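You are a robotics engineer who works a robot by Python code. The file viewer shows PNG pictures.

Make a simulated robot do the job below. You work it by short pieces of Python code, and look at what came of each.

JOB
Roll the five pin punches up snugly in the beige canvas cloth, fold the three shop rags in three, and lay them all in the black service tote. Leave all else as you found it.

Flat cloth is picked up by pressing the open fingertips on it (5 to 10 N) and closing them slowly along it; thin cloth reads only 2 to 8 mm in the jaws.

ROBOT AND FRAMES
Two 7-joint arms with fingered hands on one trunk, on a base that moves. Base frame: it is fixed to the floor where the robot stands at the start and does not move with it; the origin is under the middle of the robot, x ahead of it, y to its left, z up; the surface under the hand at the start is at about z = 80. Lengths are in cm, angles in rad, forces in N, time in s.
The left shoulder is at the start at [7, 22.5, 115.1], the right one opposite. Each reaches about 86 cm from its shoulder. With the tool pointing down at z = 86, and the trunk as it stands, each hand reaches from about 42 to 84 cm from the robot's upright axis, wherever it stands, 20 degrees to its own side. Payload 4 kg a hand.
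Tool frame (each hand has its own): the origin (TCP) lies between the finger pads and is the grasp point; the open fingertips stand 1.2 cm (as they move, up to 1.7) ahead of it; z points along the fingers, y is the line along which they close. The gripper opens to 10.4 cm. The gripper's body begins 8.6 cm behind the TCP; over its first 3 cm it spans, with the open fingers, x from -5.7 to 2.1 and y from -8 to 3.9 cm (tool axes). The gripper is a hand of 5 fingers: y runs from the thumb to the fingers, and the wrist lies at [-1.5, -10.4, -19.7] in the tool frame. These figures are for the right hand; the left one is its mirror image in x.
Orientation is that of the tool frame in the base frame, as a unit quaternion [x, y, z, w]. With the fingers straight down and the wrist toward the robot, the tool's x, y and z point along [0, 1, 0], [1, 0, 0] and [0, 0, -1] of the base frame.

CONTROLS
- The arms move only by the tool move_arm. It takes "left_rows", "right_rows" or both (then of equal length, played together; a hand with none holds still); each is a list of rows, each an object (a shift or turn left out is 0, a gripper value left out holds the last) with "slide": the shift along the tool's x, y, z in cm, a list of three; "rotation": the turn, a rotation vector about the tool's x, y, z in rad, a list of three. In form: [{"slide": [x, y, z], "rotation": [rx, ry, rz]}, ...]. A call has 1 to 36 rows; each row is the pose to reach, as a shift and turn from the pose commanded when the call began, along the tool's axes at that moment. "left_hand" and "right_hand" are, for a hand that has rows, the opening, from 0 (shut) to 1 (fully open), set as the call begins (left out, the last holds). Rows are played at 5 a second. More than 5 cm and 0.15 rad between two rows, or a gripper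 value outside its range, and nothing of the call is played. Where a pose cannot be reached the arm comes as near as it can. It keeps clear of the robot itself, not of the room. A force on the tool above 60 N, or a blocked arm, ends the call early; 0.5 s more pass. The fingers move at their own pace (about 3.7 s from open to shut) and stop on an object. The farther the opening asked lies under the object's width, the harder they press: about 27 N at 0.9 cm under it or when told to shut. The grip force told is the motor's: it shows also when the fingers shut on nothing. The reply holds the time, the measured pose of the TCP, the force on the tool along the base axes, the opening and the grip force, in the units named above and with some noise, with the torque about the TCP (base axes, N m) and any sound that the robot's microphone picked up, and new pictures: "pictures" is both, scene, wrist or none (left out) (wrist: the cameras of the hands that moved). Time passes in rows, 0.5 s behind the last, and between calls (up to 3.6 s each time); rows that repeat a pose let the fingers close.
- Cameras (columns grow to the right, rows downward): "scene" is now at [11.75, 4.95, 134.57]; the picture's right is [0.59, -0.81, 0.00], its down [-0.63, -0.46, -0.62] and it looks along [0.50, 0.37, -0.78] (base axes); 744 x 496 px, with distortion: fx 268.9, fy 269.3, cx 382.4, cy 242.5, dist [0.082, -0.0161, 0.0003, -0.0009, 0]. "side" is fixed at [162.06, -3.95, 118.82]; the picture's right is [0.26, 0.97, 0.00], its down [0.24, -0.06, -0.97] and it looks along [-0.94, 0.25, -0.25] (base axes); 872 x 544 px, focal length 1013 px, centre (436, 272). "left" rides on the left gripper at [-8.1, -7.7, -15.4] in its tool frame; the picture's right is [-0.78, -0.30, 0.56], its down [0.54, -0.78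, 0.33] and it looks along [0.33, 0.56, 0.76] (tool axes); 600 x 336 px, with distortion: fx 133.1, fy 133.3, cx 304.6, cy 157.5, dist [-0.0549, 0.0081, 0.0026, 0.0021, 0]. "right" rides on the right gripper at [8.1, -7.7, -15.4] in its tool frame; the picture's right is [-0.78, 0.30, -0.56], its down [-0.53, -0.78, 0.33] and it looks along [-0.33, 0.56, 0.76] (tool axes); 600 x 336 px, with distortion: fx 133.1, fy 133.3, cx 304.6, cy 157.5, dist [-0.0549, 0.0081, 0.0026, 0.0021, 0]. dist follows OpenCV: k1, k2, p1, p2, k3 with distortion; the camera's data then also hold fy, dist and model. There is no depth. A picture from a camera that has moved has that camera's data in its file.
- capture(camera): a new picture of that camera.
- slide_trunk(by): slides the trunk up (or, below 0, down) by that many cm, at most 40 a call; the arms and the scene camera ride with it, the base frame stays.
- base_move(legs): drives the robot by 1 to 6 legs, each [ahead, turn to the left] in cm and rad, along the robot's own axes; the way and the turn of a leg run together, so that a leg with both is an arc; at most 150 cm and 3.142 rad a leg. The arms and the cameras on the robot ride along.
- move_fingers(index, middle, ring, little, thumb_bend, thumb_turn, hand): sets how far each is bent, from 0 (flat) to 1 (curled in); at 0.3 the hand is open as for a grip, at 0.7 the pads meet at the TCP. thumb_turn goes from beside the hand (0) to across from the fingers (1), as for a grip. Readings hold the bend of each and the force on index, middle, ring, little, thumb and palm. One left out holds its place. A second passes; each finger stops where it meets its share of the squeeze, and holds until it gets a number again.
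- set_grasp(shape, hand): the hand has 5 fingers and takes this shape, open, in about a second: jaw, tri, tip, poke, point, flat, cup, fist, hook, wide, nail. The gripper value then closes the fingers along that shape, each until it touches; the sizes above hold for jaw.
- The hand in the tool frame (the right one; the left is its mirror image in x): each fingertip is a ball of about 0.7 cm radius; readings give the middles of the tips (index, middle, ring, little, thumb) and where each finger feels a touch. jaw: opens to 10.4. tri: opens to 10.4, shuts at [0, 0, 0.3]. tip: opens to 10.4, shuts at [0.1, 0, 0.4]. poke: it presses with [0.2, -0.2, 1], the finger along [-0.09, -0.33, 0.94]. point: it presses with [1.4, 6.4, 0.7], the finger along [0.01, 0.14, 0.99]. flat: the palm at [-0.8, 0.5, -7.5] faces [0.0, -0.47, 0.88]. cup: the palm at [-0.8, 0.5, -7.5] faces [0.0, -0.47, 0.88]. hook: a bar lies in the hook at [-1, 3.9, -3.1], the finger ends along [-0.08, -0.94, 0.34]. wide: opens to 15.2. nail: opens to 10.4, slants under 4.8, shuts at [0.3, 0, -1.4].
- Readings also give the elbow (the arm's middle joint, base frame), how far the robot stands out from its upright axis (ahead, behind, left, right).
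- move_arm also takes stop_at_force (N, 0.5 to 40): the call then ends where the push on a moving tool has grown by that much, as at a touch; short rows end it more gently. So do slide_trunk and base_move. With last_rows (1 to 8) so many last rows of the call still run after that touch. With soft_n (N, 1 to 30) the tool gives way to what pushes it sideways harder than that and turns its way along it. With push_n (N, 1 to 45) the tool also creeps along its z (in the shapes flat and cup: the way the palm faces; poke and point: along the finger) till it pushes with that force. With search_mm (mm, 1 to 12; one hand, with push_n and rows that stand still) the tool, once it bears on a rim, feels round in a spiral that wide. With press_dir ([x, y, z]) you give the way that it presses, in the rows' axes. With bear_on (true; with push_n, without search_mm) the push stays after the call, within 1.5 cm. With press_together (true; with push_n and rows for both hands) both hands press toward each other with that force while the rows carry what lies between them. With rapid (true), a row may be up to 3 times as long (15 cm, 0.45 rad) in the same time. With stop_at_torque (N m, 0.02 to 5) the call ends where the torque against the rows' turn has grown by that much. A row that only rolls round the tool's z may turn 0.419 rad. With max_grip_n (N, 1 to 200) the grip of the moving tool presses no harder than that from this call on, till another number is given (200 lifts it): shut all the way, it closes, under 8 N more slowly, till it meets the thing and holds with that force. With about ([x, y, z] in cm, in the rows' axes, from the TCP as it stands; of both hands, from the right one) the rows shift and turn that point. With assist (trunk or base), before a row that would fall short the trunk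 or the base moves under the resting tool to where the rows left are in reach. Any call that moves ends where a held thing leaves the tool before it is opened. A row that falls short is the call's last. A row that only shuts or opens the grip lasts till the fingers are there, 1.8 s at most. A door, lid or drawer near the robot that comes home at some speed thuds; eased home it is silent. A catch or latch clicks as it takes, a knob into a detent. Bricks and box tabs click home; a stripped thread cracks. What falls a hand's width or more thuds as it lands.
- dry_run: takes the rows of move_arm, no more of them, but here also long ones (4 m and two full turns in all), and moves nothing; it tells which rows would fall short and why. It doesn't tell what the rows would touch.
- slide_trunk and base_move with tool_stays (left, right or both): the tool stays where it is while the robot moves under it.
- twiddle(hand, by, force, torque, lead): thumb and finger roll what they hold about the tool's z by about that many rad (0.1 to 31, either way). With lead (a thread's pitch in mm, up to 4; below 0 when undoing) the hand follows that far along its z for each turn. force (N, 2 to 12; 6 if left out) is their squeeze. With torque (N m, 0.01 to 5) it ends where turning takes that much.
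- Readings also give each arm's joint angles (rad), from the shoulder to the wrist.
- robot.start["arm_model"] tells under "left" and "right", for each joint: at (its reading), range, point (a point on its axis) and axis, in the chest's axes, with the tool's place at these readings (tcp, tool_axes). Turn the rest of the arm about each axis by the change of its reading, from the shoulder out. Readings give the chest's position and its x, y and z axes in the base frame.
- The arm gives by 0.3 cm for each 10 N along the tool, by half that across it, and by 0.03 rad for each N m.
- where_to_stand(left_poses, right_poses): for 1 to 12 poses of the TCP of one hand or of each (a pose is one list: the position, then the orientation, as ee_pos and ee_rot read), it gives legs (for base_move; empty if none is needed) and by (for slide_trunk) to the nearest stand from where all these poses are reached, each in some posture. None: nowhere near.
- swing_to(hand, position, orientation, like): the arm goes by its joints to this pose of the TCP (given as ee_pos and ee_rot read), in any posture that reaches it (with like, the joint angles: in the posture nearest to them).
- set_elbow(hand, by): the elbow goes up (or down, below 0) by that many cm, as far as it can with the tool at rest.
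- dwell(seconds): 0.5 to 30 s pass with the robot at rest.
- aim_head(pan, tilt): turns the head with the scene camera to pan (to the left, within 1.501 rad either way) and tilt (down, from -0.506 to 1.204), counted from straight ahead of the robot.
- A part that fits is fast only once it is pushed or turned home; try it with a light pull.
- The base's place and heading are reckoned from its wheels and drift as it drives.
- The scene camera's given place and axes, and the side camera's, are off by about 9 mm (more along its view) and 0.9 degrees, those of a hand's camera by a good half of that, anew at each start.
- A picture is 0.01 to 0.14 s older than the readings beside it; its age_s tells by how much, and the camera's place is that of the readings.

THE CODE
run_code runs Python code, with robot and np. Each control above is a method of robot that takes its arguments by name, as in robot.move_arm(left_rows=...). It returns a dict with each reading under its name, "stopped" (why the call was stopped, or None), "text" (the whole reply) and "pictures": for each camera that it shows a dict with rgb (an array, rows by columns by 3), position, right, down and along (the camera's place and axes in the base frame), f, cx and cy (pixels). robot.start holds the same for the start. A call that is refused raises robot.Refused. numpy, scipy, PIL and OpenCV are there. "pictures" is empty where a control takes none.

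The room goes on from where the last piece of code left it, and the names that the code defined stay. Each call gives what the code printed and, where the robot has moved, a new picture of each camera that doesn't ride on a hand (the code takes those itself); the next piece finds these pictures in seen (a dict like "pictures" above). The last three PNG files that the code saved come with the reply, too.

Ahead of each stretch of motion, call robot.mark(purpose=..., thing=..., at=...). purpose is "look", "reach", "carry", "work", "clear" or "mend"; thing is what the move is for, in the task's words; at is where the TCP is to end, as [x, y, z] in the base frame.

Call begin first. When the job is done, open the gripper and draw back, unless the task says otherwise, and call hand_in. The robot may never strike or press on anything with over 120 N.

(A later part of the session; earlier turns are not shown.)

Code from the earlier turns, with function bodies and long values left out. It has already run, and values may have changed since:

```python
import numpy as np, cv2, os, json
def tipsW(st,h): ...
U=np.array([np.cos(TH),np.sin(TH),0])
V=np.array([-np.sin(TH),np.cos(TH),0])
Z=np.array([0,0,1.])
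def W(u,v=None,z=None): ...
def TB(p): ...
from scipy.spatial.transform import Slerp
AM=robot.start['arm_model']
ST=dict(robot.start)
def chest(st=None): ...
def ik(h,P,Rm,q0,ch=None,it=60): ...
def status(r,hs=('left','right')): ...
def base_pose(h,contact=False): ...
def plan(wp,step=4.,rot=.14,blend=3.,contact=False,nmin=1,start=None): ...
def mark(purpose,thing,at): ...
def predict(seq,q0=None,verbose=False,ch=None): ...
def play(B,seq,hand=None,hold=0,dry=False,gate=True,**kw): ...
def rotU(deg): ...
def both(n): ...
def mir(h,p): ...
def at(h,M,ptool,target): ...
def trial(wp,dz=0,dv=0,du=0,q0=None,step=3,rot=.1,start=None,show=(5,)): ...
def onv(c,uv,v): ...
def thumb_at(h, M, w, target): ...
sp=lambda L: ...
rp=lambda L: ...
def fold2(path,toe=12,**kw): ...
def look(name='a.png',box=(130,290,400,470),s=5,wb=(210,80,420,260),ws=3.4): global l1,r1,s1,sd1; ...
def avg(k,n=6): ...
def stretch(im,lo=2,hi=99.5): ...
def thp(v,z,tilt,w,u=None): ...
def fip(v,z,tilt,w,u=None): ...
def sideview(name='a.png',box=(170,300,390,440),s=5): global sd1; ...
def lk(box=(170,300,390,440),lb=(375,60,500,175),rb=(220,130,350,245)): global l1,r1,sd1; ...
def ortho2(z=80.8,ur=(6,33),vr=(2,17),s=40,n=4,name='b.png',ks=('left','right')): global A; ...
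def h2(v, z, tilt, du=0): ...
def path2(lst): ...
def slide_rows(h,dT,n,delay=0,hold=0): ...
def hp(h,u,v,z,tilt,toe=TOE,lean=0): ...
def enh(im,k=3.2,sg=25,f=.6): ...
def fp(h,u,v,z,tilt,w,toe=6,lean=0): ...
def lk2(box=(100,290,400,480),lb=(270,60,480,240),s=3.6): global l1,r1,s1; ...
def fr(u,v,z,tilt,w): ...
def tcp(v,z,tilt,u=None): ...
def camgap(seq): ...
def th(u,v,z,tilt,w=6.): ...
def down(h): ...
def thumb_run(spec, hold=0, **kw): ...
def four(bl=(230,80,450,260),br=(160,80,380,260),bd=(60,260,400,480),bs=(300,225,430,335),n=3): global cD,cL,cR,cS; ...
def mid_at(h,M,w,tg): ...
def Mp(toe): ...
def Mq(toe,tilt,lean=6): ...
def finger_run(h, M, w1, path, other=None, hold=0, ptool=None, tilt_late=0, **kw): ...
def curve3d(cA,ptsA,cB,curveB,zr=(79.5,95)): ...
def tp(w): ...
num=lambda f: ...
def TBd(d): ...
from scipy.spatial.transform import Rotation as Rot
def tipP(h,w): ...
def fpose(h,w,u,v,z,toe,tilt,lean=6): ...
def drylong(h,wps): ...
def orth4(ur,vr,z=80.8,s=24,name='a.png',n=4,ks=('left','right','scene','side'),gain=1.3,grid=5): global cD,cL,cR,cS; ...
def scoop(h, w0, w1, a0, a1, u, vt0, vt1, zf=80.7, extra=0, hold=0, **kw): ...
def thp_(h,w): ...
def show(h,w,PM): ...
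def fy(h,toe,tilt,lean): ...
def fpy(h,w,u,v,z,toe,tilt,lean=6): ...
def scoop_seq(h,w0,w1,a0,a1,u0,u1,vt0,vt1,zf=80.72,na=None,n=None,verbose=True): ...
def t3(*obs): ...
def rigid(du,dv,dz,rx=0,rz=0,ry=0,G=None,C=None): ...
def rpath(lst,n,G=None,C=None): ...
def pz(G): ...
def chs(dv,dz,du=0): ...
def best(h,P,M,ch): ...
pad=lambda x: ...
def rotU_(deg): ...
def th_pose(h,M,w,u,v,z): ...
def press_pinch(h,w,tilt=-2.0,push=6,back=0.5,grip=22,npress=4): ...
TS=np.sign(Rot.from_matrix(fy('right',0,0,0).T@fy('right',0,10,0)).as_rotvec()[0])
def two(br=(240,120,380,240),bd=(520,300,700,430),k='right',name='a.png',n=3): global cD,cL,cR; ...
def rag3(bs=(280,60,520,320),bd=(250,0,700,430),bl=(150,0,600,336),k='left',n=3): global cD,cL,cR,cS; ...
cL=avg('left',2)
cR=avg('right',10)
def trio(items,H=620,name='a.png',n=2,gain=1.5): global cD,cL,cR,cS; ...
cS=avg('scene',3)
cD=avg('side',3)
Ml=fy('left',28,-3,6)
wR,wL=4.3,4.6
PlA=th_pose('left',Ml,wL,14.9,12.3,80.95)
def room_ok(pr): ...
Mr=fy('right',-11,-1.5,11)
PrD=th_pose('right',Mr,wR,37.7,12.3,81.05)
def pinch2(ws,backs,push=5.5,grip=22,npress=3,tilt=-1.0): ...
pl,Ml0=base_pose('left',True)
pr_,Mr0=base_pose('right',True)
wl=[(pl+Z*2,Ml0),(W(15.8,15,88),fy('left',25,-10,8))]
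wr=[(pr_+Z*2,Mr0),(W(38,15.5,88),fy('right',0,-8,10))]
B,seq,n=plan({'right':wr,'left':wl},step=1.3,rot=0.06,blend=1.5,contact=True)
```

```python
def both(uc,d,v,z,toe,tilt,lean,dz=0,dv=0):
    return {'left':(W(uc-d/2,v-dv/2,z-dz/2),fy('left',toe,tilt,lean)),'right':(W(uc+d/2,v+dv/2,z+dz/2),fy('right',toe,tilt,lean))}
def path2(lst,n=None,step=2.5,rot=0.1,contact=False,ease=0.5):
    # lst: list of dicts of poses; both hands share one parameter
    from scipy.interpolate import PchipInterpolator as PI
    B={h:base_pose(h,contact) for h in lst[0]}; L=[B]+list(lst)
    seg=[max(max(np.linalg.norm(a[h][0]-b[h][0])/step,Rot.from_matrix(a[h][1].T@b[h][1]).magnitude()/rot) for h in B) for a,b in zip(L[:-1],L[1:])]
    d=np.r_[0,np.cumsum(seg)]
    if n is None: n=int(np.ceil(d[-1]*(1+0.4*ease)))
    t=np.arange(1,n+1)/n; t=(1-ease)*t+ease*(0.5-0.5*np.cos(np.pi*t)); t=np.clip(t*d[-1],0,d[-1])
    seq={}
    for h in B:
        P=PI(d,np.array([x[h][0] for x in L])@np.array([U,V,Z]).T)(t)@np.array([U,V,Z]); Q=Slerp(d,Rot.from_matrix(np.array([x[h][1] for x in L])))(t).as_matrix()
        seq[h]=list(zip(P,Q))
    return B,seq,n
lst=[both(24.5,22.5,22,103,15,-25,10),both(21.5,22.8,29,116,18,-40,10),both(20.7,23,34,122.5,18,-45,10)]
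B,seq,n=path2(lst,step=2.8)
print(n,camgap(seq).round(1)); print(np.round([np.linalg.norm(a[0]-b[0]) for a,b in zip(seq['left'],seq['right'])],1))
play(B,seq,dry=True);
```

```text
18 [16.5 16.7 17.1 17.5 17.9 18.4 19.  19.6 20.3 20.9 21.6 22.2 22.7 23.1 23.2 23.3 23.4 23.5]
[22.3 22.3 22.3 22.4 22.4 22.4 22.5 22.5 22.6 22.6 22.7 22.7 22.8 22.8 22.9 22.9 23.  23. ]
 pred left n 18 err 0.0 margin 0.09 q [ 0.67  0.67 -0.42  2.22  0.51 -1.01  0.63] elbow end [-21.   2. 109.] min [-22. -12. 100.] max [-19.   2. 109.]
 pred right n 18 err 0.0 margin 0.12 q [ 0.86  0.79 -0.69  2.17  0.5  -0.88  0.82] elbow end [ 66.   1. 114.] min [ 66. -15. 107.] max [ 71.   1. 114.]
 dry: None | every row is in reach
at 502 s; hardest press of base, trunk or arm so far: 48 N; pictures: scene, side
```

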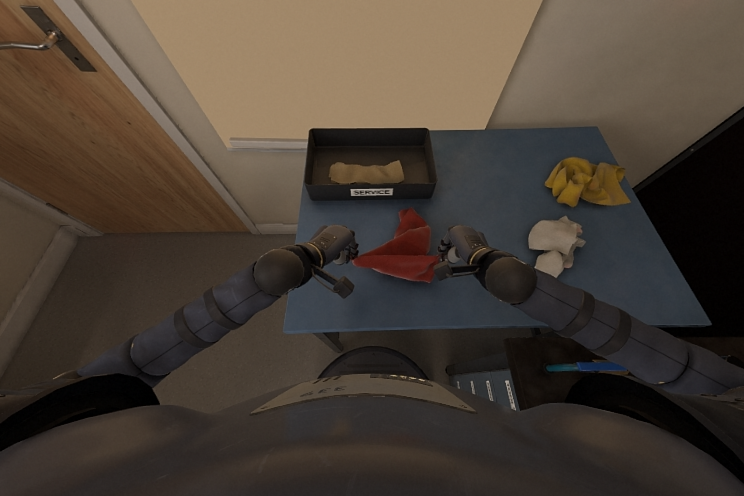

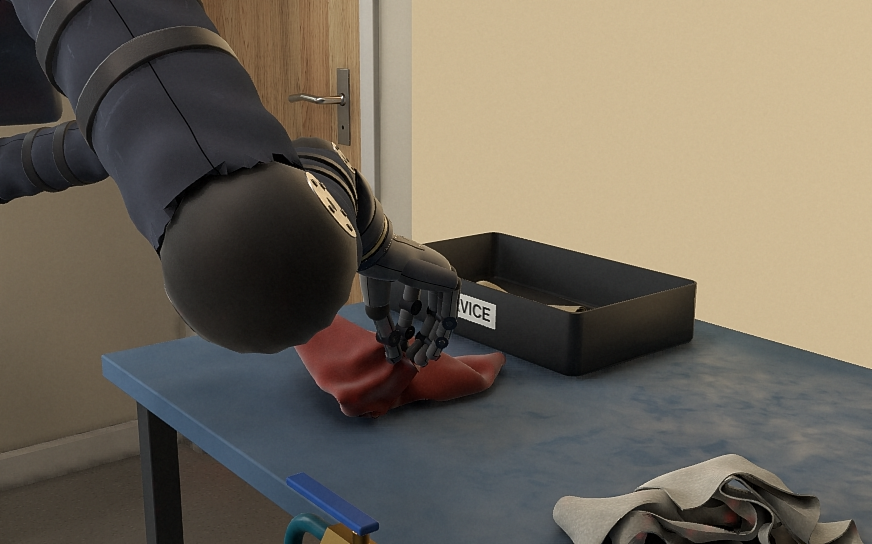

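```python
mark('carry','red shop rag',seq['right'][-1][0])
r=play(B,seq)
trio([('side',(300,0,640,380))],H=800,name='a.png')
trio([('left',(220,100,560,336)),('right',(50,100,390,336))],H=600,name='b.png')
```

```text
left T [  8.98  33.89 122.59] w 0.0 gf 10.0 F [1.9, -1.0, 0.3] ff [0.1, 0.0, 0.0, 0.0, 0.1, 0.1] el [-22.   2. 109.] q [ 0.67  0.68 -0.42  2.23  0.5  -1.    0.65]
right T [ 32.17  33.96 122.54] w 0.0 gf 10.0 F [-1.9, 0.7, -0.3] ff [0.0, 0.1, 0.0, 0.1, 0.0, 0.0] el [ 66.   1. 114.] q [ 0.86  0.8  -0.69  2.17  0.49 -0.87  0.83]
  | left joints allow a turn about the tool's z of: [3.84, -1.396] / right joints allow a turn about the tool's z of: [1.222, -0.524] / hardest press of base, trunk or arm so far: 48 N / stops so far: 1
(800, 715, 3)
(600, 1728, 3)
at 508 s; hardest press of base, trunk or arm so far: 48 N; pictures: scene, side, a.png, b.png
```

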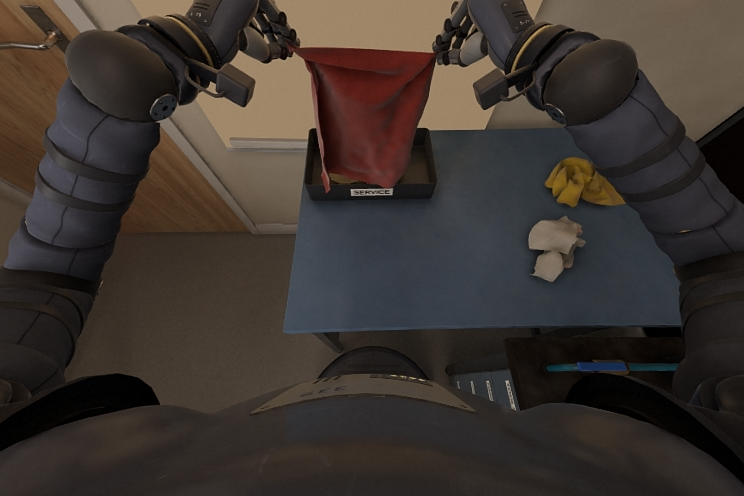

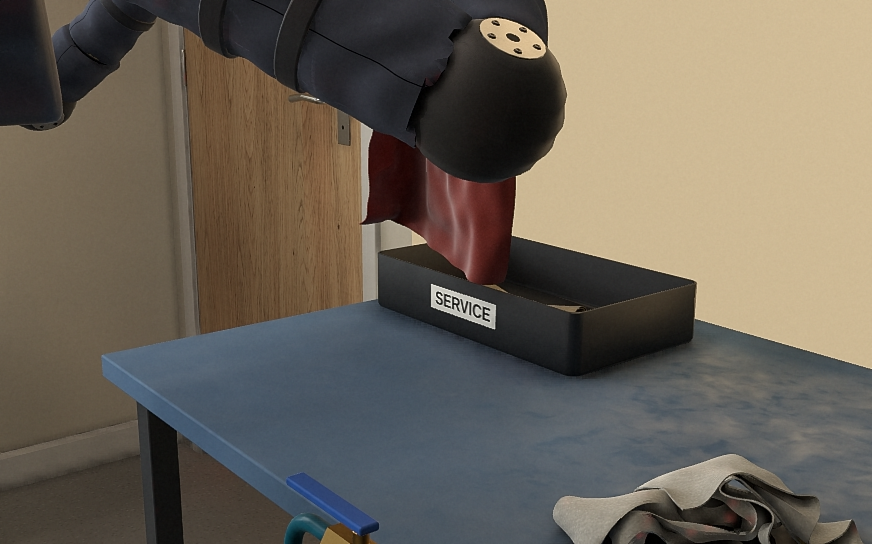

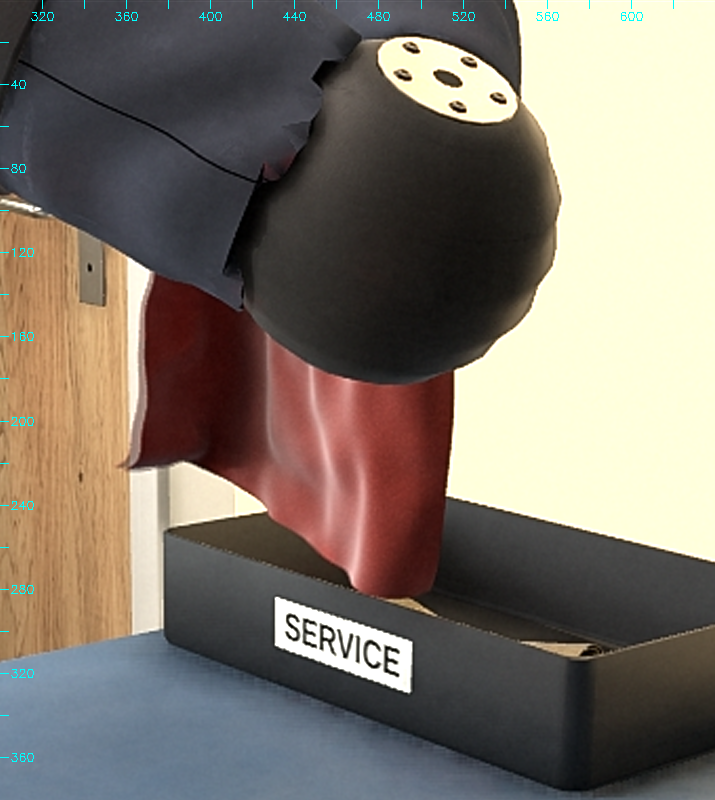

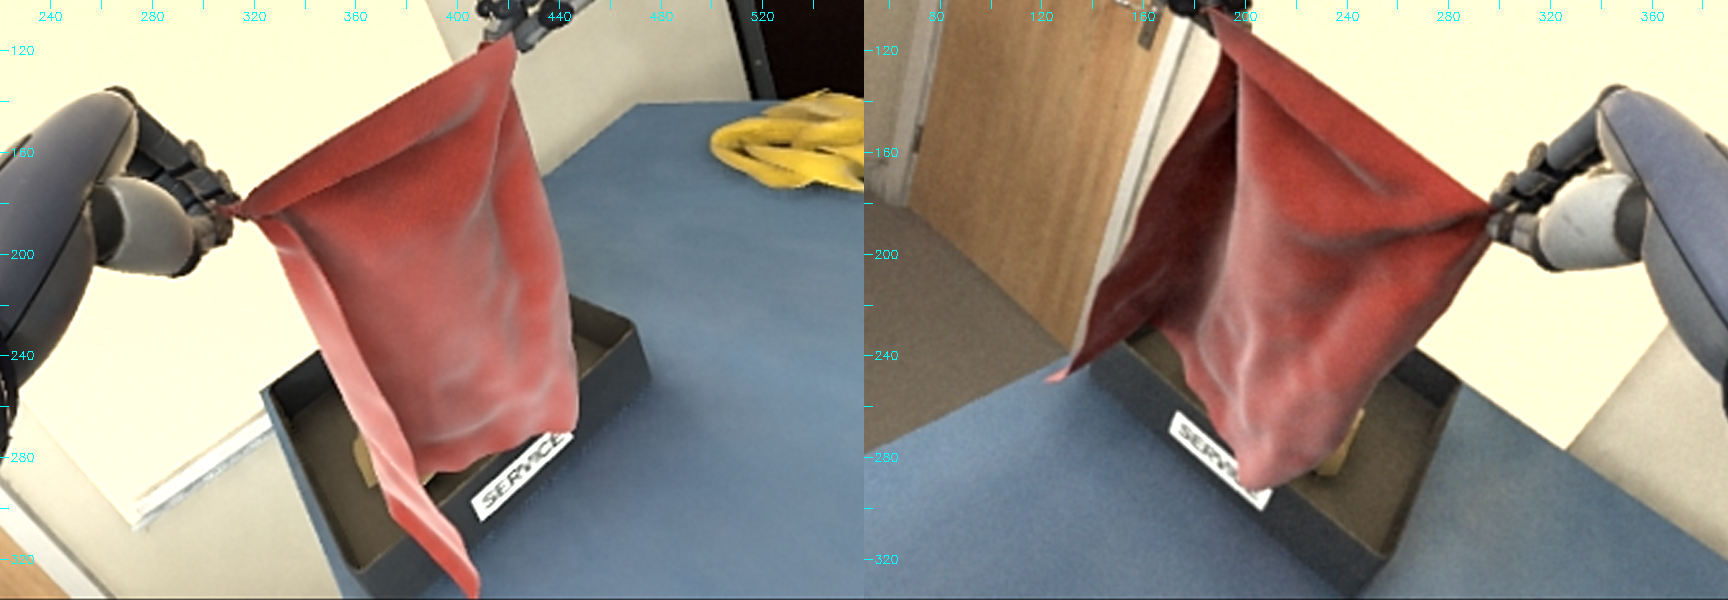

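```python
trio([('scene',(270,30,460,210)),('side',(340,110,540,300))],H=850,name='a.png',n=5)
trio([('left',(300,100,470,336)),('right',(110,100,310,310))],H=900,name='b.png',n=5,gain=1.2)
```

```text
(850, 1791, 3)
(900, 1505, 3)
at 508 s; hardest press of base, trunk or arm so far: 48 N; pictures: a.png, b.png
```

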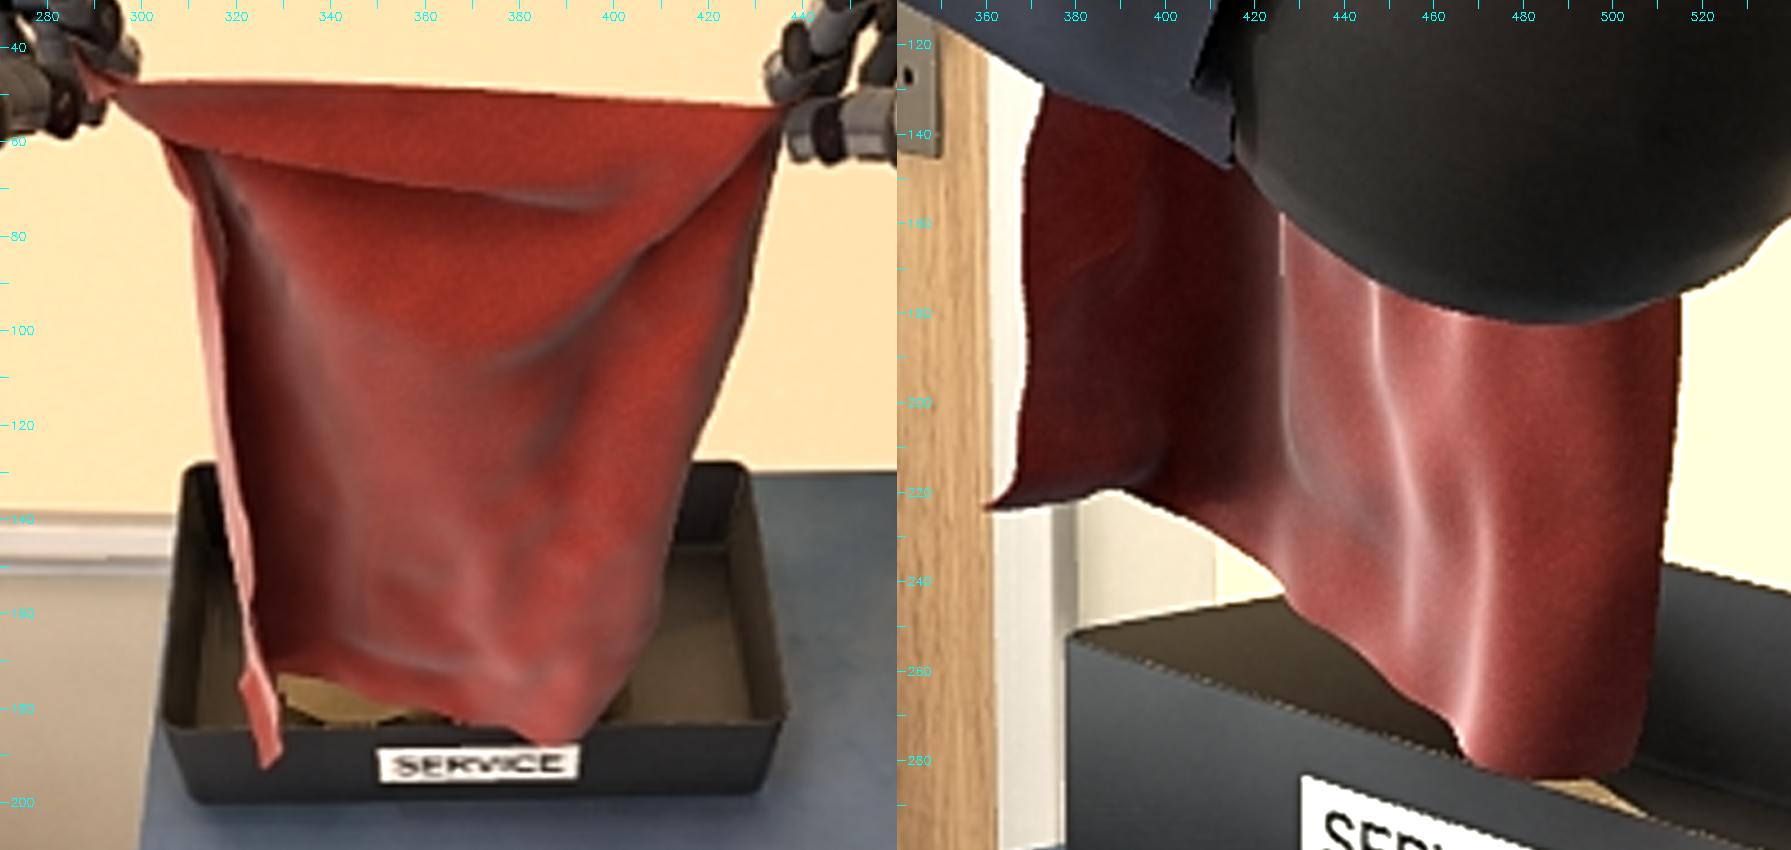

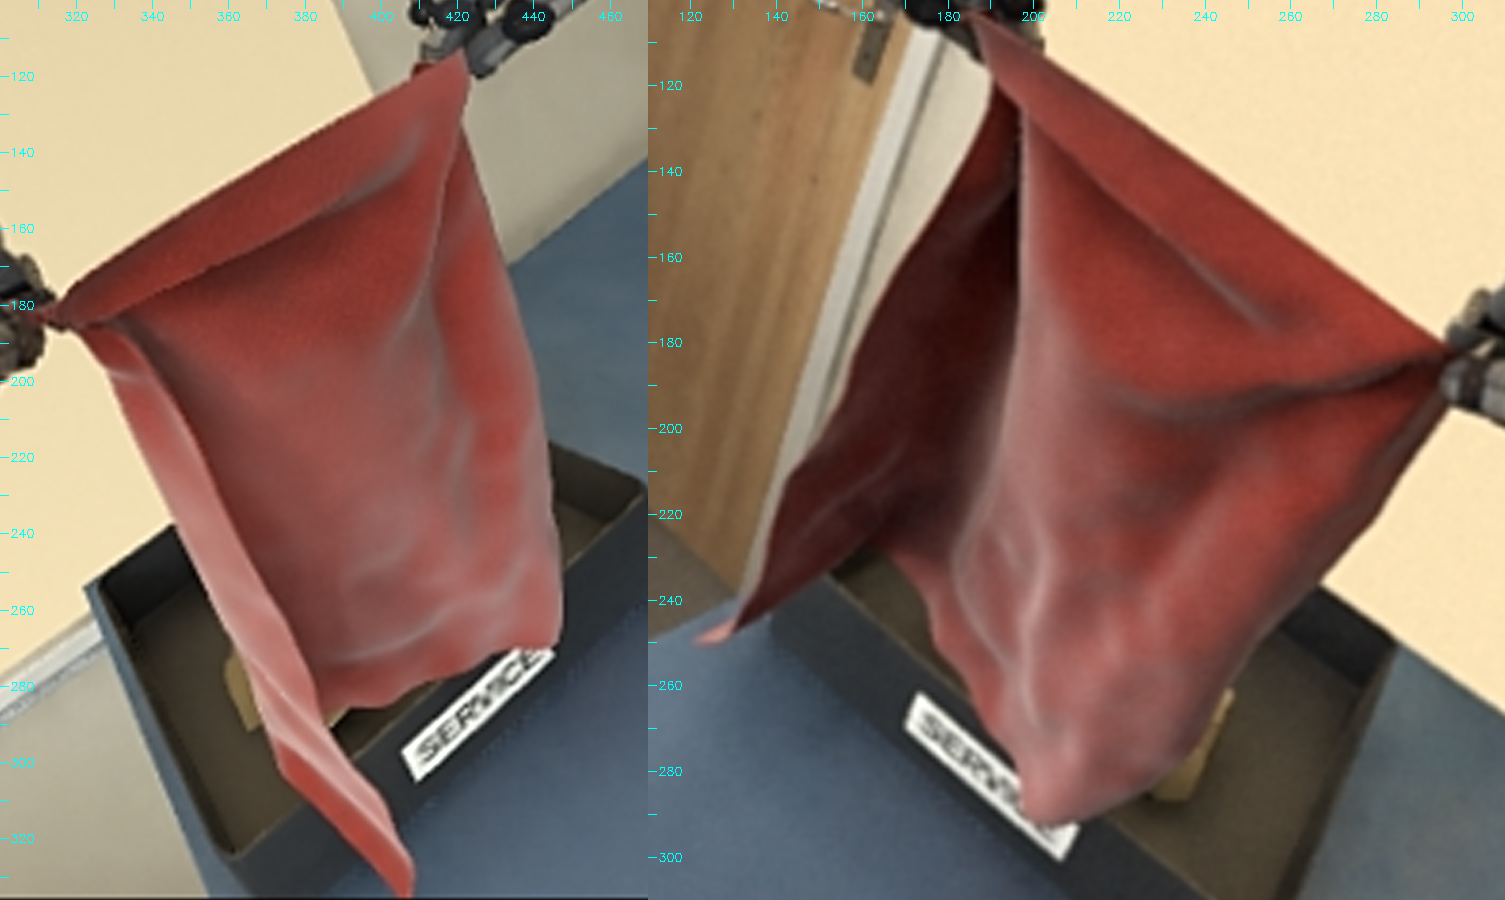

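```python
print('B',t3((cS,(327,193)),(cD,(360.5,224)),(cL,(408,336)),(cR,(121,250))))
print('left fold',t3((cS,(326,171)),(cD,(392,219)),(cR,(163,226))))
print('mid',t3((cS,(360,181)),(cD,(432,248)),(cR,(184,261))))
print('nose',t3((cS,(388,188)),(cD,(470,280)),(cL,(445,270)),(cR,(200,291))))
print('right',t3((cD,(503,281)),(cR,(238,270))))
print('top L',t3((cS,(295,49)),(cL,(316,180))),'top R',t3((cS,(435,53)),(cR,(297,181))))
```

```text
B [10.1 29.5 93.5]
left fold [ 9.4 35.9 93.5]
mid [18.2 35.1 91.2]
nose [25.3 34.6 88.7]
right [28.4 39.6 89.6]
top L [ 10.3  32.3 123. ] top R [ 31.3  34.4 121.8]
at 508 s; hardest press of base, trunk or arm so far: 48 N; pictures: none, as the robot has not moved
```

```python
trio([('scene',(255,10,325,80)),('scene',(410,15,480,85))],H=800,name='a.png',n=6,gain=1.8)
trio([('left',(280,155,340,215)),('right',(270,155,330,215)),('right',(160,80,220,140)),('left',(390,85,450,145))],H=480,name='b.png',n=6,gain=1.6)
```

```text
(800, 1600, 3)
(480, 1920, 3)
at 508 s; hardest press of base, trunk or arm so far: 48 N; pictures: a.png, b.png
```

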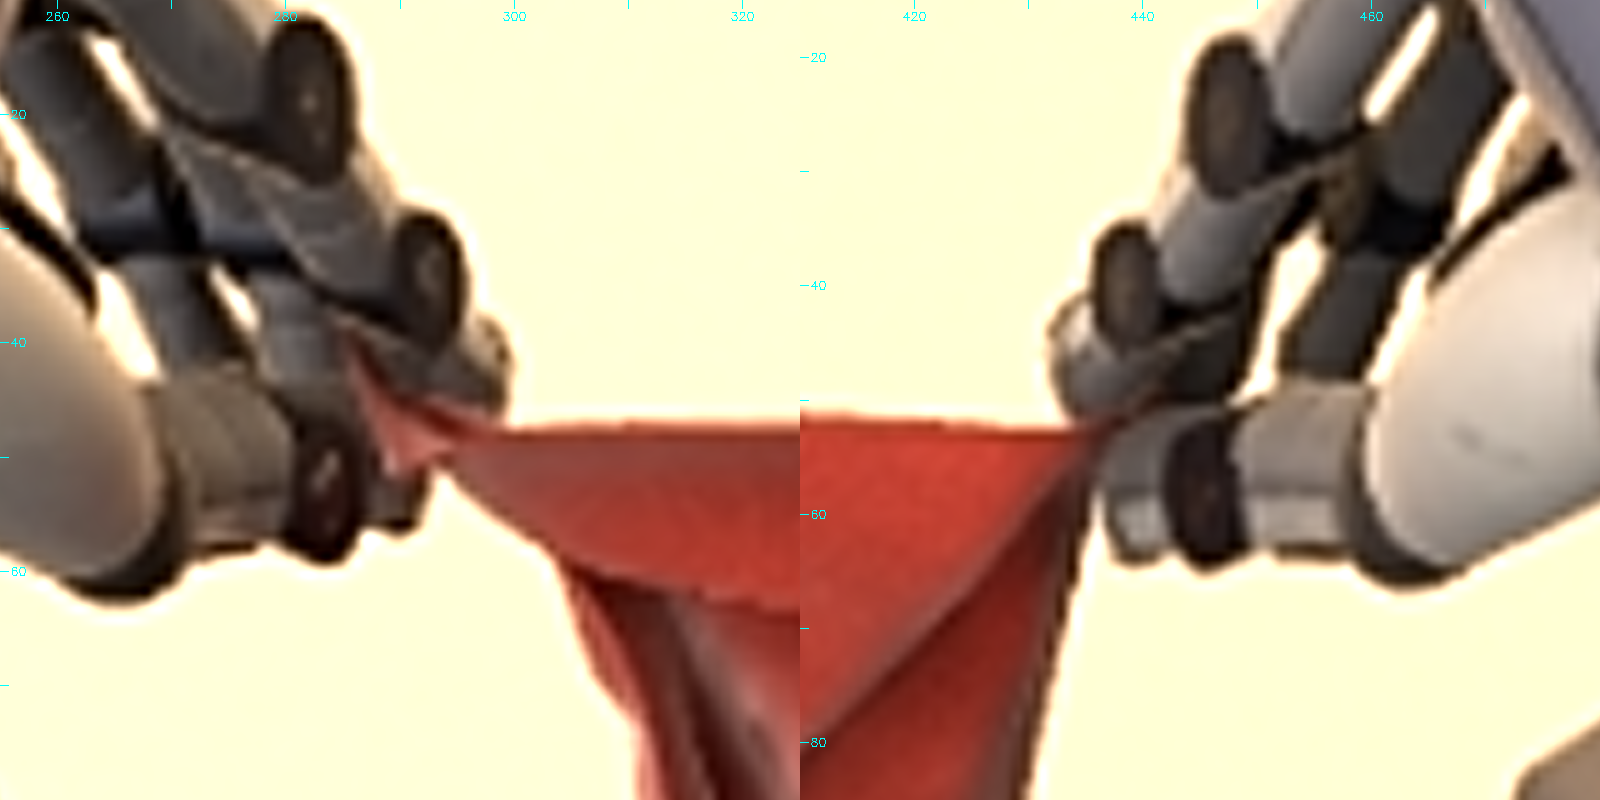

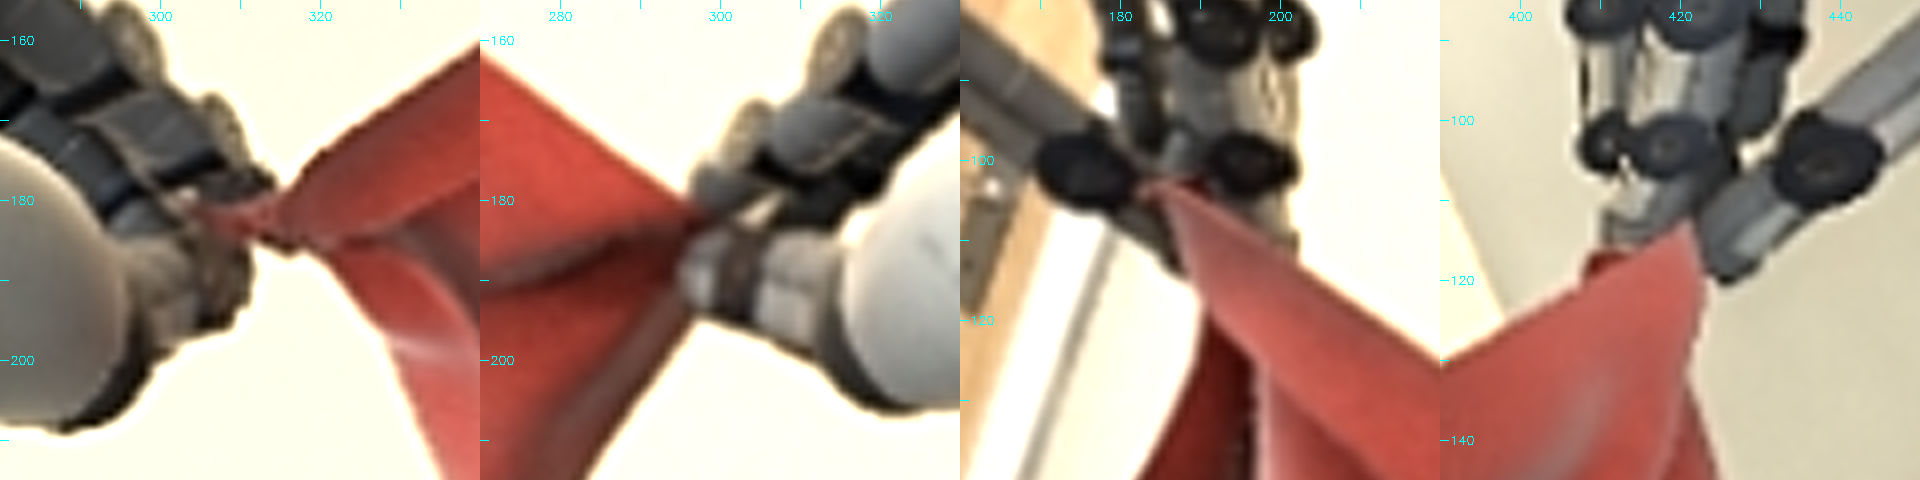

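```python
print(ST['chest position'],ST['chest axes'])
def bothr(uc,vc,z,d,yaw,dz,toe,tilt,lean):
    c,s=np.cos(np.radians(yaw)),np.sin(np.radians(yaw)); dh=np.sqrt(d*d-dz*dz)
    return {'left':(W(uc-dh/2*c,vc-dh/2*s,z-dz/2),fy('left',toe-yaw*0.6,tilt,lean)),'right':(W(uc+dh/2*c,vc+dh/2*s,z+dz/2),fy('right',toe+yaw*0.6,tilt,lean))}
L1=[bothr(19.5,43,121.5,23.1,-15,2.5,20,-45,10),bothr(18.5,46,115,23.1,-25,3.5,20,-42,10)]
L2=[bothr(19,36,111,23.1,-22,3.3,20,-38,10),bothr(20,26,103,23.1,-10,2.5,20,-30,10),bothr(20.5,11,93,23.1,0,2,20,-15,10),bothr(20.5,21,83,23.1,0,0,20,-10,10)]
B,seq,n=path2(L1+L2,step=2.8)
print(n,camgap(seq).round(1))
```

```text
[70.73, -24.29, 128.06] [[-0.3596, 0.9331, -0.0003], [-0.9331, -0.3596, -0.0001], [-0.0002, 0.0003, 1.0]]
35 [23.9 24.  24.1 24.2 24.4 24.6 24.8 24.8 24.7 24.6 24.6 24.5 24.5 24.3 24.2 23.9 23.8 23.6 23.5 23.2 22.9 22.6 22.3 22.  21.7 21.4 21.1 21.  20.9
 20.7 20.6 20.5 20.4 20.4 20.3]
at 508 s; hardest press of base, trunk or arm so far: 48 N; pictures: none, as the robot has not moved
```

```python
cp,cR_=chest()
Lt=[both(20.6,25,30,100,20,-30,10),both(20.6,25,56,99,20,-45,10),both(20.6,25,56,93,20,-45,8),both(20.6,25,48,84,25,-32,4)]
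B2,seq2,n2=path2(L1+L2+Lt,step=2.8)
for up in (0,4,6,8):
    pr=predict(seq2,ch=(cp+Z*up,cR_))
    print(up,room_ok(pr),{h:(round(pr[h]['err'],2),round(pr[h]['mg'],2),pr[h]['Q'][:,3].min().round(2),pr[h]['Q'][:,3].max().round(2)) for h in pr})
print(AM['left']['range'])
```

```text
0 right falls short in model {'left': (np.float64(0.0), np.float64(0.03), np.float64(0.67), np.float64(2.48)), 'right': (np.float64(1.43), np.float64(0.05), np.float64(0.51), np.float64(2.47))}
4 right falls short in model {'left': (np.float64(0.0), np.float64(0.14), np.float64(0.32), np.float64(2.37)), 'right': (np.float64(0.96), np.float64(0.05), np.float64(0.09), np.float64(2.42))}
6 right falls short in model {'left': (np.float64(0.71), np.float64(0.09), np.float64(0.13), np.float64(2.31)), 'right': (np.float64(1.68), np.float64(0.12), np.float64(0.15), np.float64(2.37))}
8 left falls short in model {'left': (np.float64(2.09), np.float64(0.09), np.float64(0.13), np.float64(2.25)), 'right': (np.float64(2.96), np.float64(0.09), np.float64(0.13), np.float64(2.31))}
[[-1.15192, 2.96706], [-0.40143, 2.56563], [-2.56563, 2.56563], [0.03491, 2.51327], [-2.86234, 2.86234], [-2.00713, 2.00713], [-3.00197, 3.00197]]
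at 508 s; hardest press of base, trunk or arm so far: 48 N; pictures: none, as the robot has not moved
```

```python
def rowerr(seq,ch=None,h='right',q0=None):
    q=np.array(q0 if q0 is not None else ST[h+'_joint angles'],float); out=[]
    for p,M in seq[h]:
        q,e,er,pts=ik(h,p,M,q,ch); out.append((*TB(p).round(0),round(e,1),*q.round(2),*TB(pts[3]).round(0)))
    return np.array(out)
np.set_printoptions(linewidth=200,suppress=True)
print(rowerr(seq,(cp+Z*6,cR_))[::2]); print(AM['right']['range'])
```

```text
[[ 32.    35.   123.     0.     0.71   0.77  -0.7    2.13   0.33  -0.75   0.85  65.    -1.   116.  ]
 [ 32.    37.   123.     0.     0.74   0.72  -0.72   2.07   0.31  -0.78   0.84  64.    -0.   116.  ]
 [ 31.    39.   123.     0.     0.77   0.66  -0.73   2.02   0.27  -0.81   0.84  63.     1.   116.  ]
 [ 31.    40.   123.     0.     0.79   0.6   -0.73   1.97   0.21  -0.85   0.86  61.     2.   115.  ]
 [ 30.    41.   120.     0.     0.75   0.52  -0.75   1.93   0.1   -0.89   0.89  59.     3.   114.  ]
 [ 29.    41.   116.     0.     0.69   0.47  -0.76   1.89  -0.02  -0.9    0.93  57.     2.   112.  ]
 [ 29.    36.   114.     0.     0.59   0.53  -0.76   2.04  -0.04  -0.96   0.95  59.    -1.   111.  ]
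 [ 30.    31.   112.     0.     0.47   0.61  -0.76   2.19  -0.06  -1.     0.98  61.    -5.   110.  ]
 [ 30.    28.   109.     0.     0.38   0.69  -0.77   2.24  -0.04  -0.93   0.99  63.    -7.   110.  ]
 [ 31.    25.   105.     0.     0.29   0.77  -0.78   2.25  -0.03  -0.85   1.    65.   -10.   111.  ]
 [ 32.    21.   102.     0.     0.19   0.83  -0.81   2.29  -0.05  -0.82   1.02  66.   -13.   111.  ]
 [ 32.    16.    99.     0.     0.08   0.89  -0.83   2.35  -0.09  -0.82   1.04  68.   -15.   112.  ]
 [ 32.    12.    96.     0.    -0.     0.92  -0.86   2.36  -0.13  -0.8    1.05  68.   -17.   113.  ]
 [ 32.    11.    94.     0.    -0.     0.92  -0.89   2.31  -0.1   -0.78   1.03  68.   -17.   113.  ]
 [ 32.    12.    91.     0.     0.03   0.88  -0.92   2.2   -0.07  -0.73   1.    67.   -17.   112.  ]
 [ 32.    15.    88.     0.     0.11   0.82  -0.95   2.06  -0.01  -0.68   0.97  66.   -15.   111.  ]
 [ 32.    18.    85.     0.     0.2    0.77  -0.99   1.91   0.07  -0.62   0.92  65.   -12.   110.  ]
 [ 32.    21.    83.     0.     0.29   0.71  -1.03   1.76   0.15  -0.57   0.87  63.   -10.   109.  ]]
[[-1.15192, 2.96706], [-0.40143, 2.56563], [-2.56563, 2.56563], [0.03491, 2.51327], [-2.86234, 2.86234], [-2.00713, 2.00713], [-3.00197, 3.00197]]
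at 508 s; hardest press of base, trunk or arm so far: 48 N; pictures: none, as the robot has not moved
```

```python
mark('carry','red shop rag',L1[-1]['right'][0])
r=robot.slide_trunk(by=5,tool_stays='both'); status(r); print(ST['chest position'])
B,seq,n=path2(L1,step=2.4)
r=play(B,seq)
trio([('scene',(280,50,460,230)),('side',(360,130,620,390))],H=800,name='a.png',n=3)
trio([('left',(280,80,500,336)),('right',(90,80,320,336))],H=800,name='b.png',n=3,gain=1.2)
```

```text
left T [  9.05  33.81 122.49] w 0.0 gf 10.1 F [1.2, -0.7, 1.6] ff [0.0, 0.0, 0.0, 0.1, 0.0, 0.0] el [-22.  -1. 111.] q [ 0.52  0.68 -0.43  2.22  0.4  -0.87  0.64]
right T [ 32.25  33.91 122.5 ] w 0.0 gf 9.7 F [-2.0, 1.1, -1.7] ff [0.0, 0.1, 0.0, 0.0, 0.1, 0.0] el [ 66.  -2. 116.] q [ 0.72  0.81 -0.7   2.16  0.36 -0.76  0.86]
  | hardest press of base, trunk or arm so far: 48 N / stops so far: 1
[70.75, -24.31, 133.16]
left T [  8.17  50.84 113.28] w 0.0 gf 9.9 F [-0.2, -0.9, 1.4] ff [0.1, 0.0, 0.0, 0.1, 0.0, 0.0] el [-18.   8. 117.] q [ 0.92  0.56 -0.74  1.2   1.73 -0.5  -0.7 ]
right T [ 28.84  41.17 116.81] w 0.0 gf 10.2 F [-0.8, 1.6, 2.6] ff [0.0, 0.0, 0.1, 0.1, 0.0, 0.1] el [ 57.   3. 112.] q [ 0.73  0.47 -0.78  1.9  -0.01 -0.94  0.94]
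  | left joints allow a turn about the tool's z of: [1.047, 0.0] / right joints allow a turn about the tool's z of: [1.571, -0.873] / hardest press of base, trunk or arm so far: 48 N / stops so far: 1
(800, 1600, 3)
(800, 1405, 3)
at 515 s; hardest press of base, trunk or arm so far: 48 N; pictures: scene, side, a.png, b.png
```

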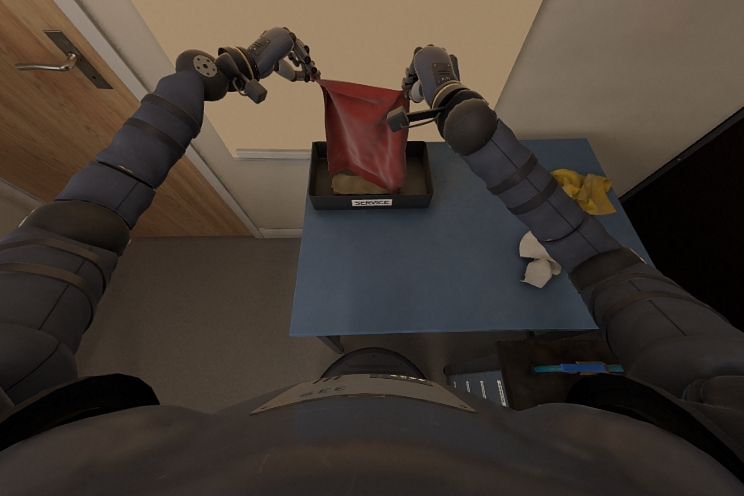

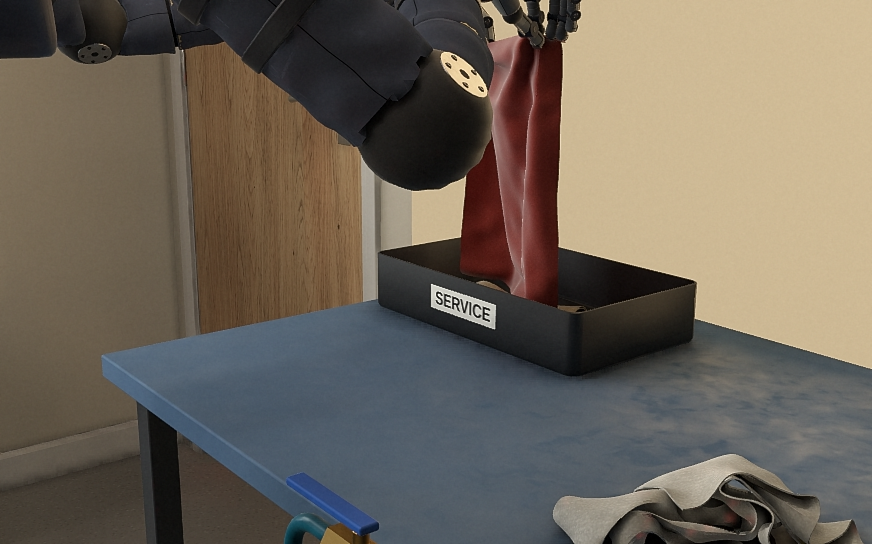

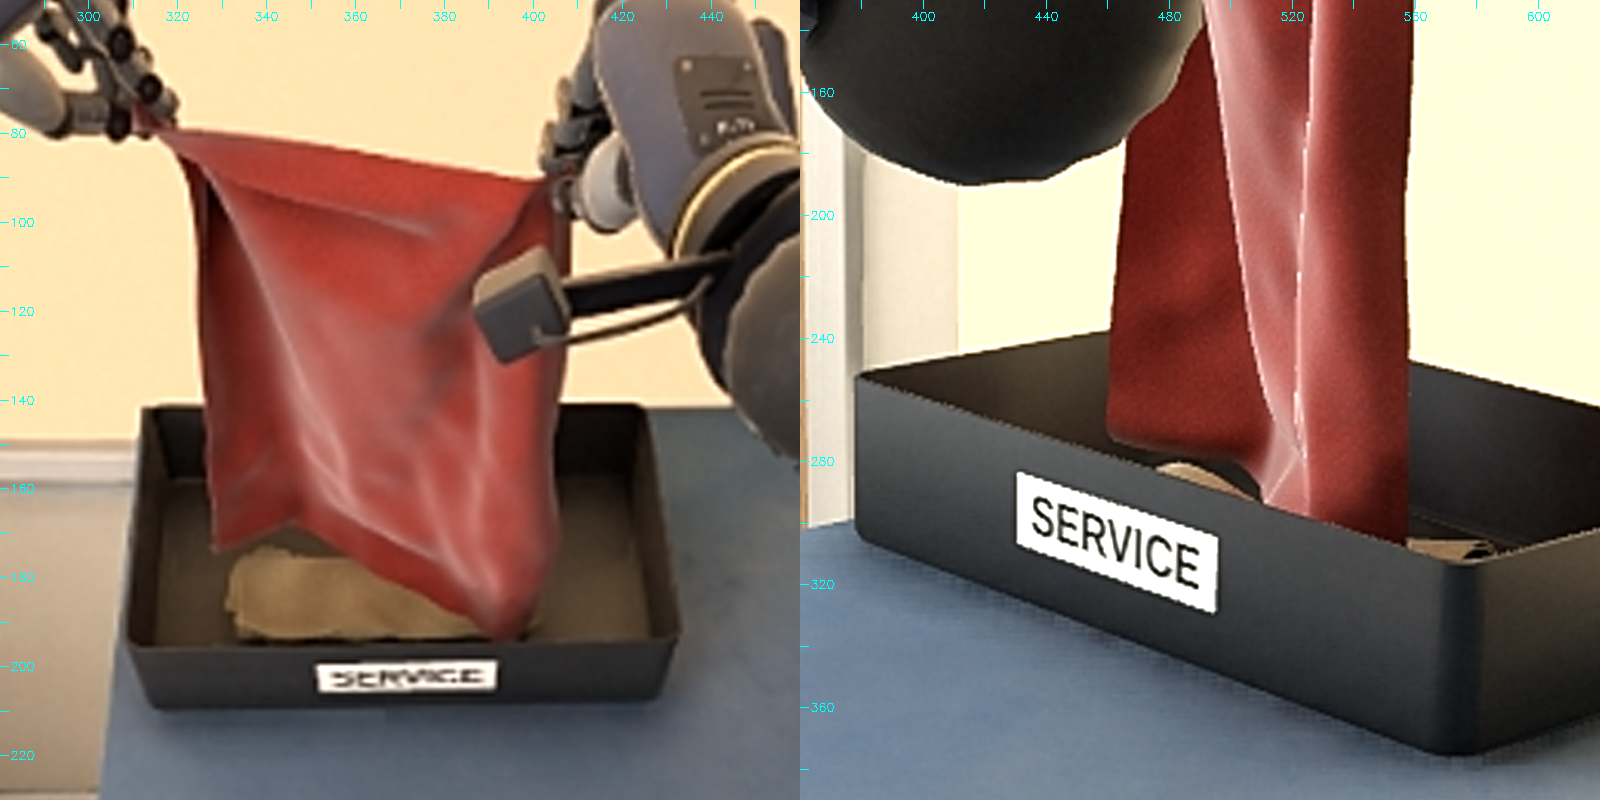

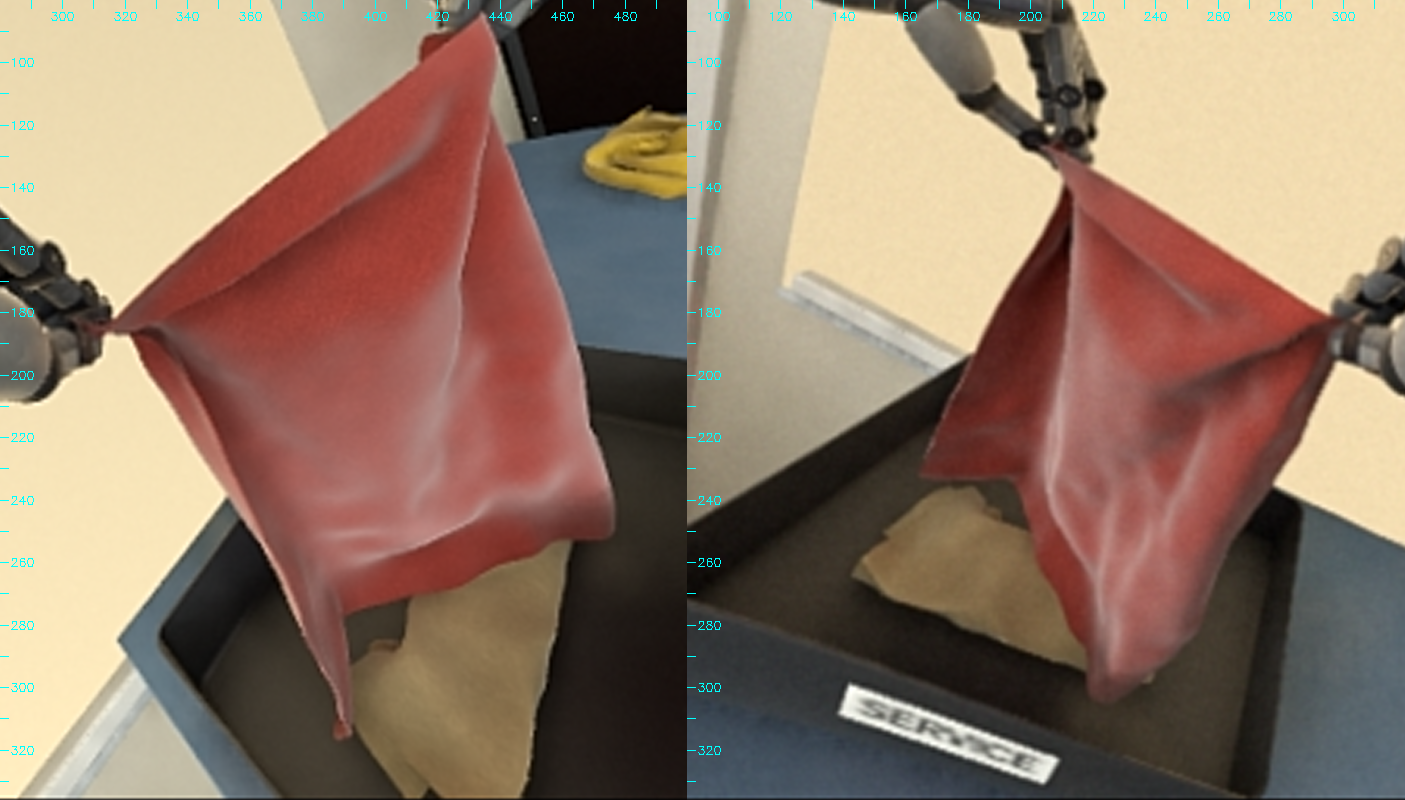

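```python
print('B',t3((cS,(328,174)),(cD,(461,272)),(cL,(389,316)),(cR,(165,232))))
print('fold',t3((cS,(345,167)),(cL,(390,276)),(cR,(196,233))))
print('nose',t3((cS,(393,194)),(cL,(476,250)),(cR,(222,305))))
print('C',t3((cS,(404,176)),(cR,(252,284))))
L2=[bothr(18.7,38,112.5,23.1,-22,3.5,20,-40,10),bothr(19.5,29,105,23.1,-12,3,20,-33,10),bothr(20,24,100,23.1,-5,2.5,20,-28,10)]
B,seq,n=path2(L2,step=2.0); print(n,camgap(seq).min()); print(rowerr(seq,h='left')[::3]); play(B,seq,dry=True);
```

```text
B [ 7.1 48.2 83.8]
fold [13.  51.1 83.9]
nose [27.9 41.1 82.5]
C [31.1 42.2 90.3]
18 23.10668755361075
[[  8.    50.   113.     0.     0.9    0.59  -0.76   1.26   1.7   -0.48  -0.64 -19.     7.   117.  ]
 [  8.    46.   112.     0.     0.85   0.72  -0.84   1.47   1.54  -0.38  -0.39 -22.     4.   117.  ]
 [  8.    41.   110.     0.     0.73   0.82  -0.84   1.69   1.15  -0.33   0.02 -25.     1.   116.  ]
 [  8.    35.   106.     0.     0.48   0.82  -0.68   1.88   0.78  -0.43   0.3  -25.    -4.   113.  ]
 [  8.    30.   103.     0.     0.25   0.78  -0.57   2.01   0.55  -0.52   0.42 -24.    -8.   110.  ]
 [  8.    27.   100.     0.     0.09   0.74  -0.51   2.09   0.4   -0.58   0.48 -24.   -12.   108.  ]]
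 pred left n 18 err 0.0 margin 0.39 q [ 0.02  0.72 -0.49  2.12  0.34 -0.6   0.5 ] elbow end [-23. -13. 108.] min [-25. -13. 108.] max [-19.   7. 117.]
 pred right n 18 err 0.0 margin 0.27 q [ 0.27  0.84 -0.83  2.23 -0.   -0.76  1.01] elbow end [ 67. -11. 111.] min [ 58. -11. 110.] max [ 67.   2. 111.]
 dry: None | every row is in reach
at 515 s; hardest press of base, trunk or arm so far: 48 N; pictures: scene, side
```

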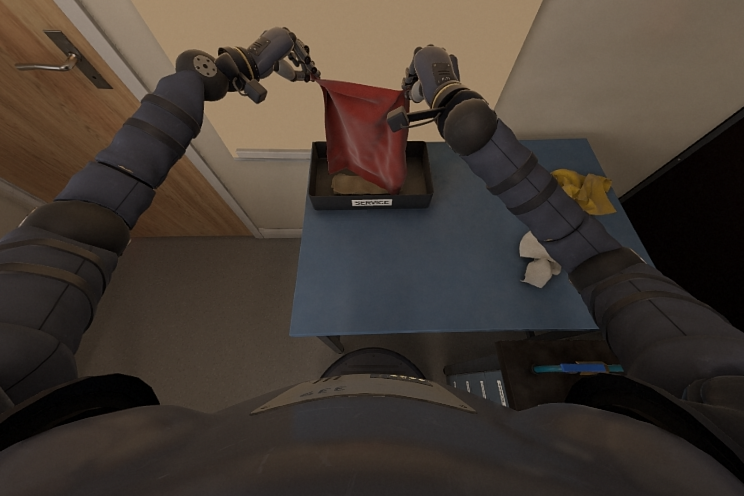

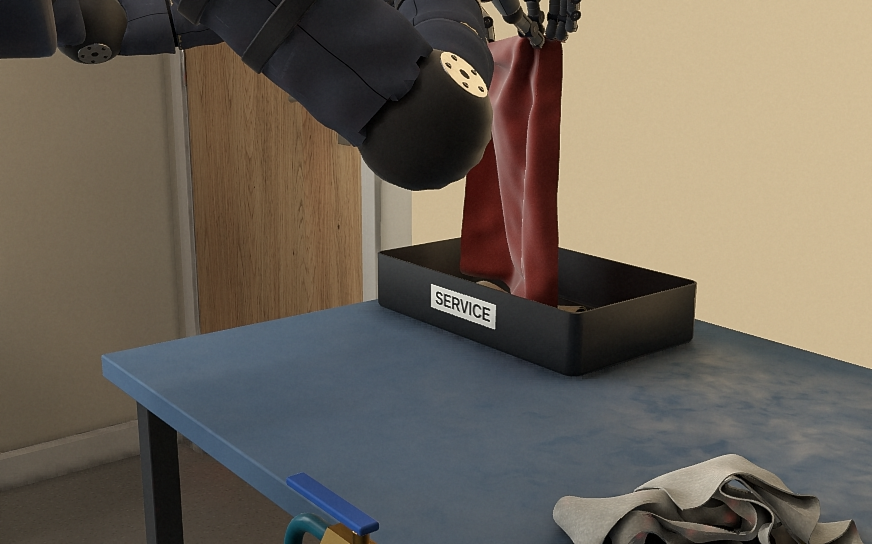

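```python
L2=[bothr(18.7,38,113,23.1,-22,3.5,20,-40,10),bothr(19.5,29,108,23.1,-12,3,20,-33,10),bothr(20,22,102,23.1,-4,2.5,20,-26,10)]
B,seq,n=path2(L2,step=2.0)
mark('work','red shop rag',L2[-1]['right'][0])
r=play(B,seq)
trio([('scene',(280,110,470,260)),('side',(300,130,620,390))],H=720,name='a.png',n=3)
trio([('left',(260,60,500,280)),('right',(110,60,350,280))],H=800,name='b.png',n=3,gain=1.2)
```

```text
left T [  8.47  22.84 100.74] w 0.0 gf 9.9 F [1.5, 0.2, 3.6] ff [0.0, 0.0, 0.1, 0.1, 0.1, 0.0] el [-24. -14. 109.] q [ 0.01  0.76 -0.48  2.24  0.32 -0.71  0.58]
right T [ 31.56  21.16 103.29] w 0.0 gf 10.1 F [-1.5, 0.6, 0.6] ff [0.1, 0.0, 0.0, 0.0, 0.0, 0.0] el [ 68. -11. 112.] q [ 0.29  0.88 -0.82  2.33  0.1  -0.84  0.98]
  | left joints allow a turn about the tool's z of: [0.698, -1.396] / right joints allow a turn about the tool's z of: [1.571, -0.873] / hardest press of base, trunk or arm so far: 48 N / stops so far: 1
(720, 1798, 3)
(800, 1744, 3)
at 519 s; hardest press of base, trunk or arm so far: 48 N; pictures: scene, side, a.png, b.png
```

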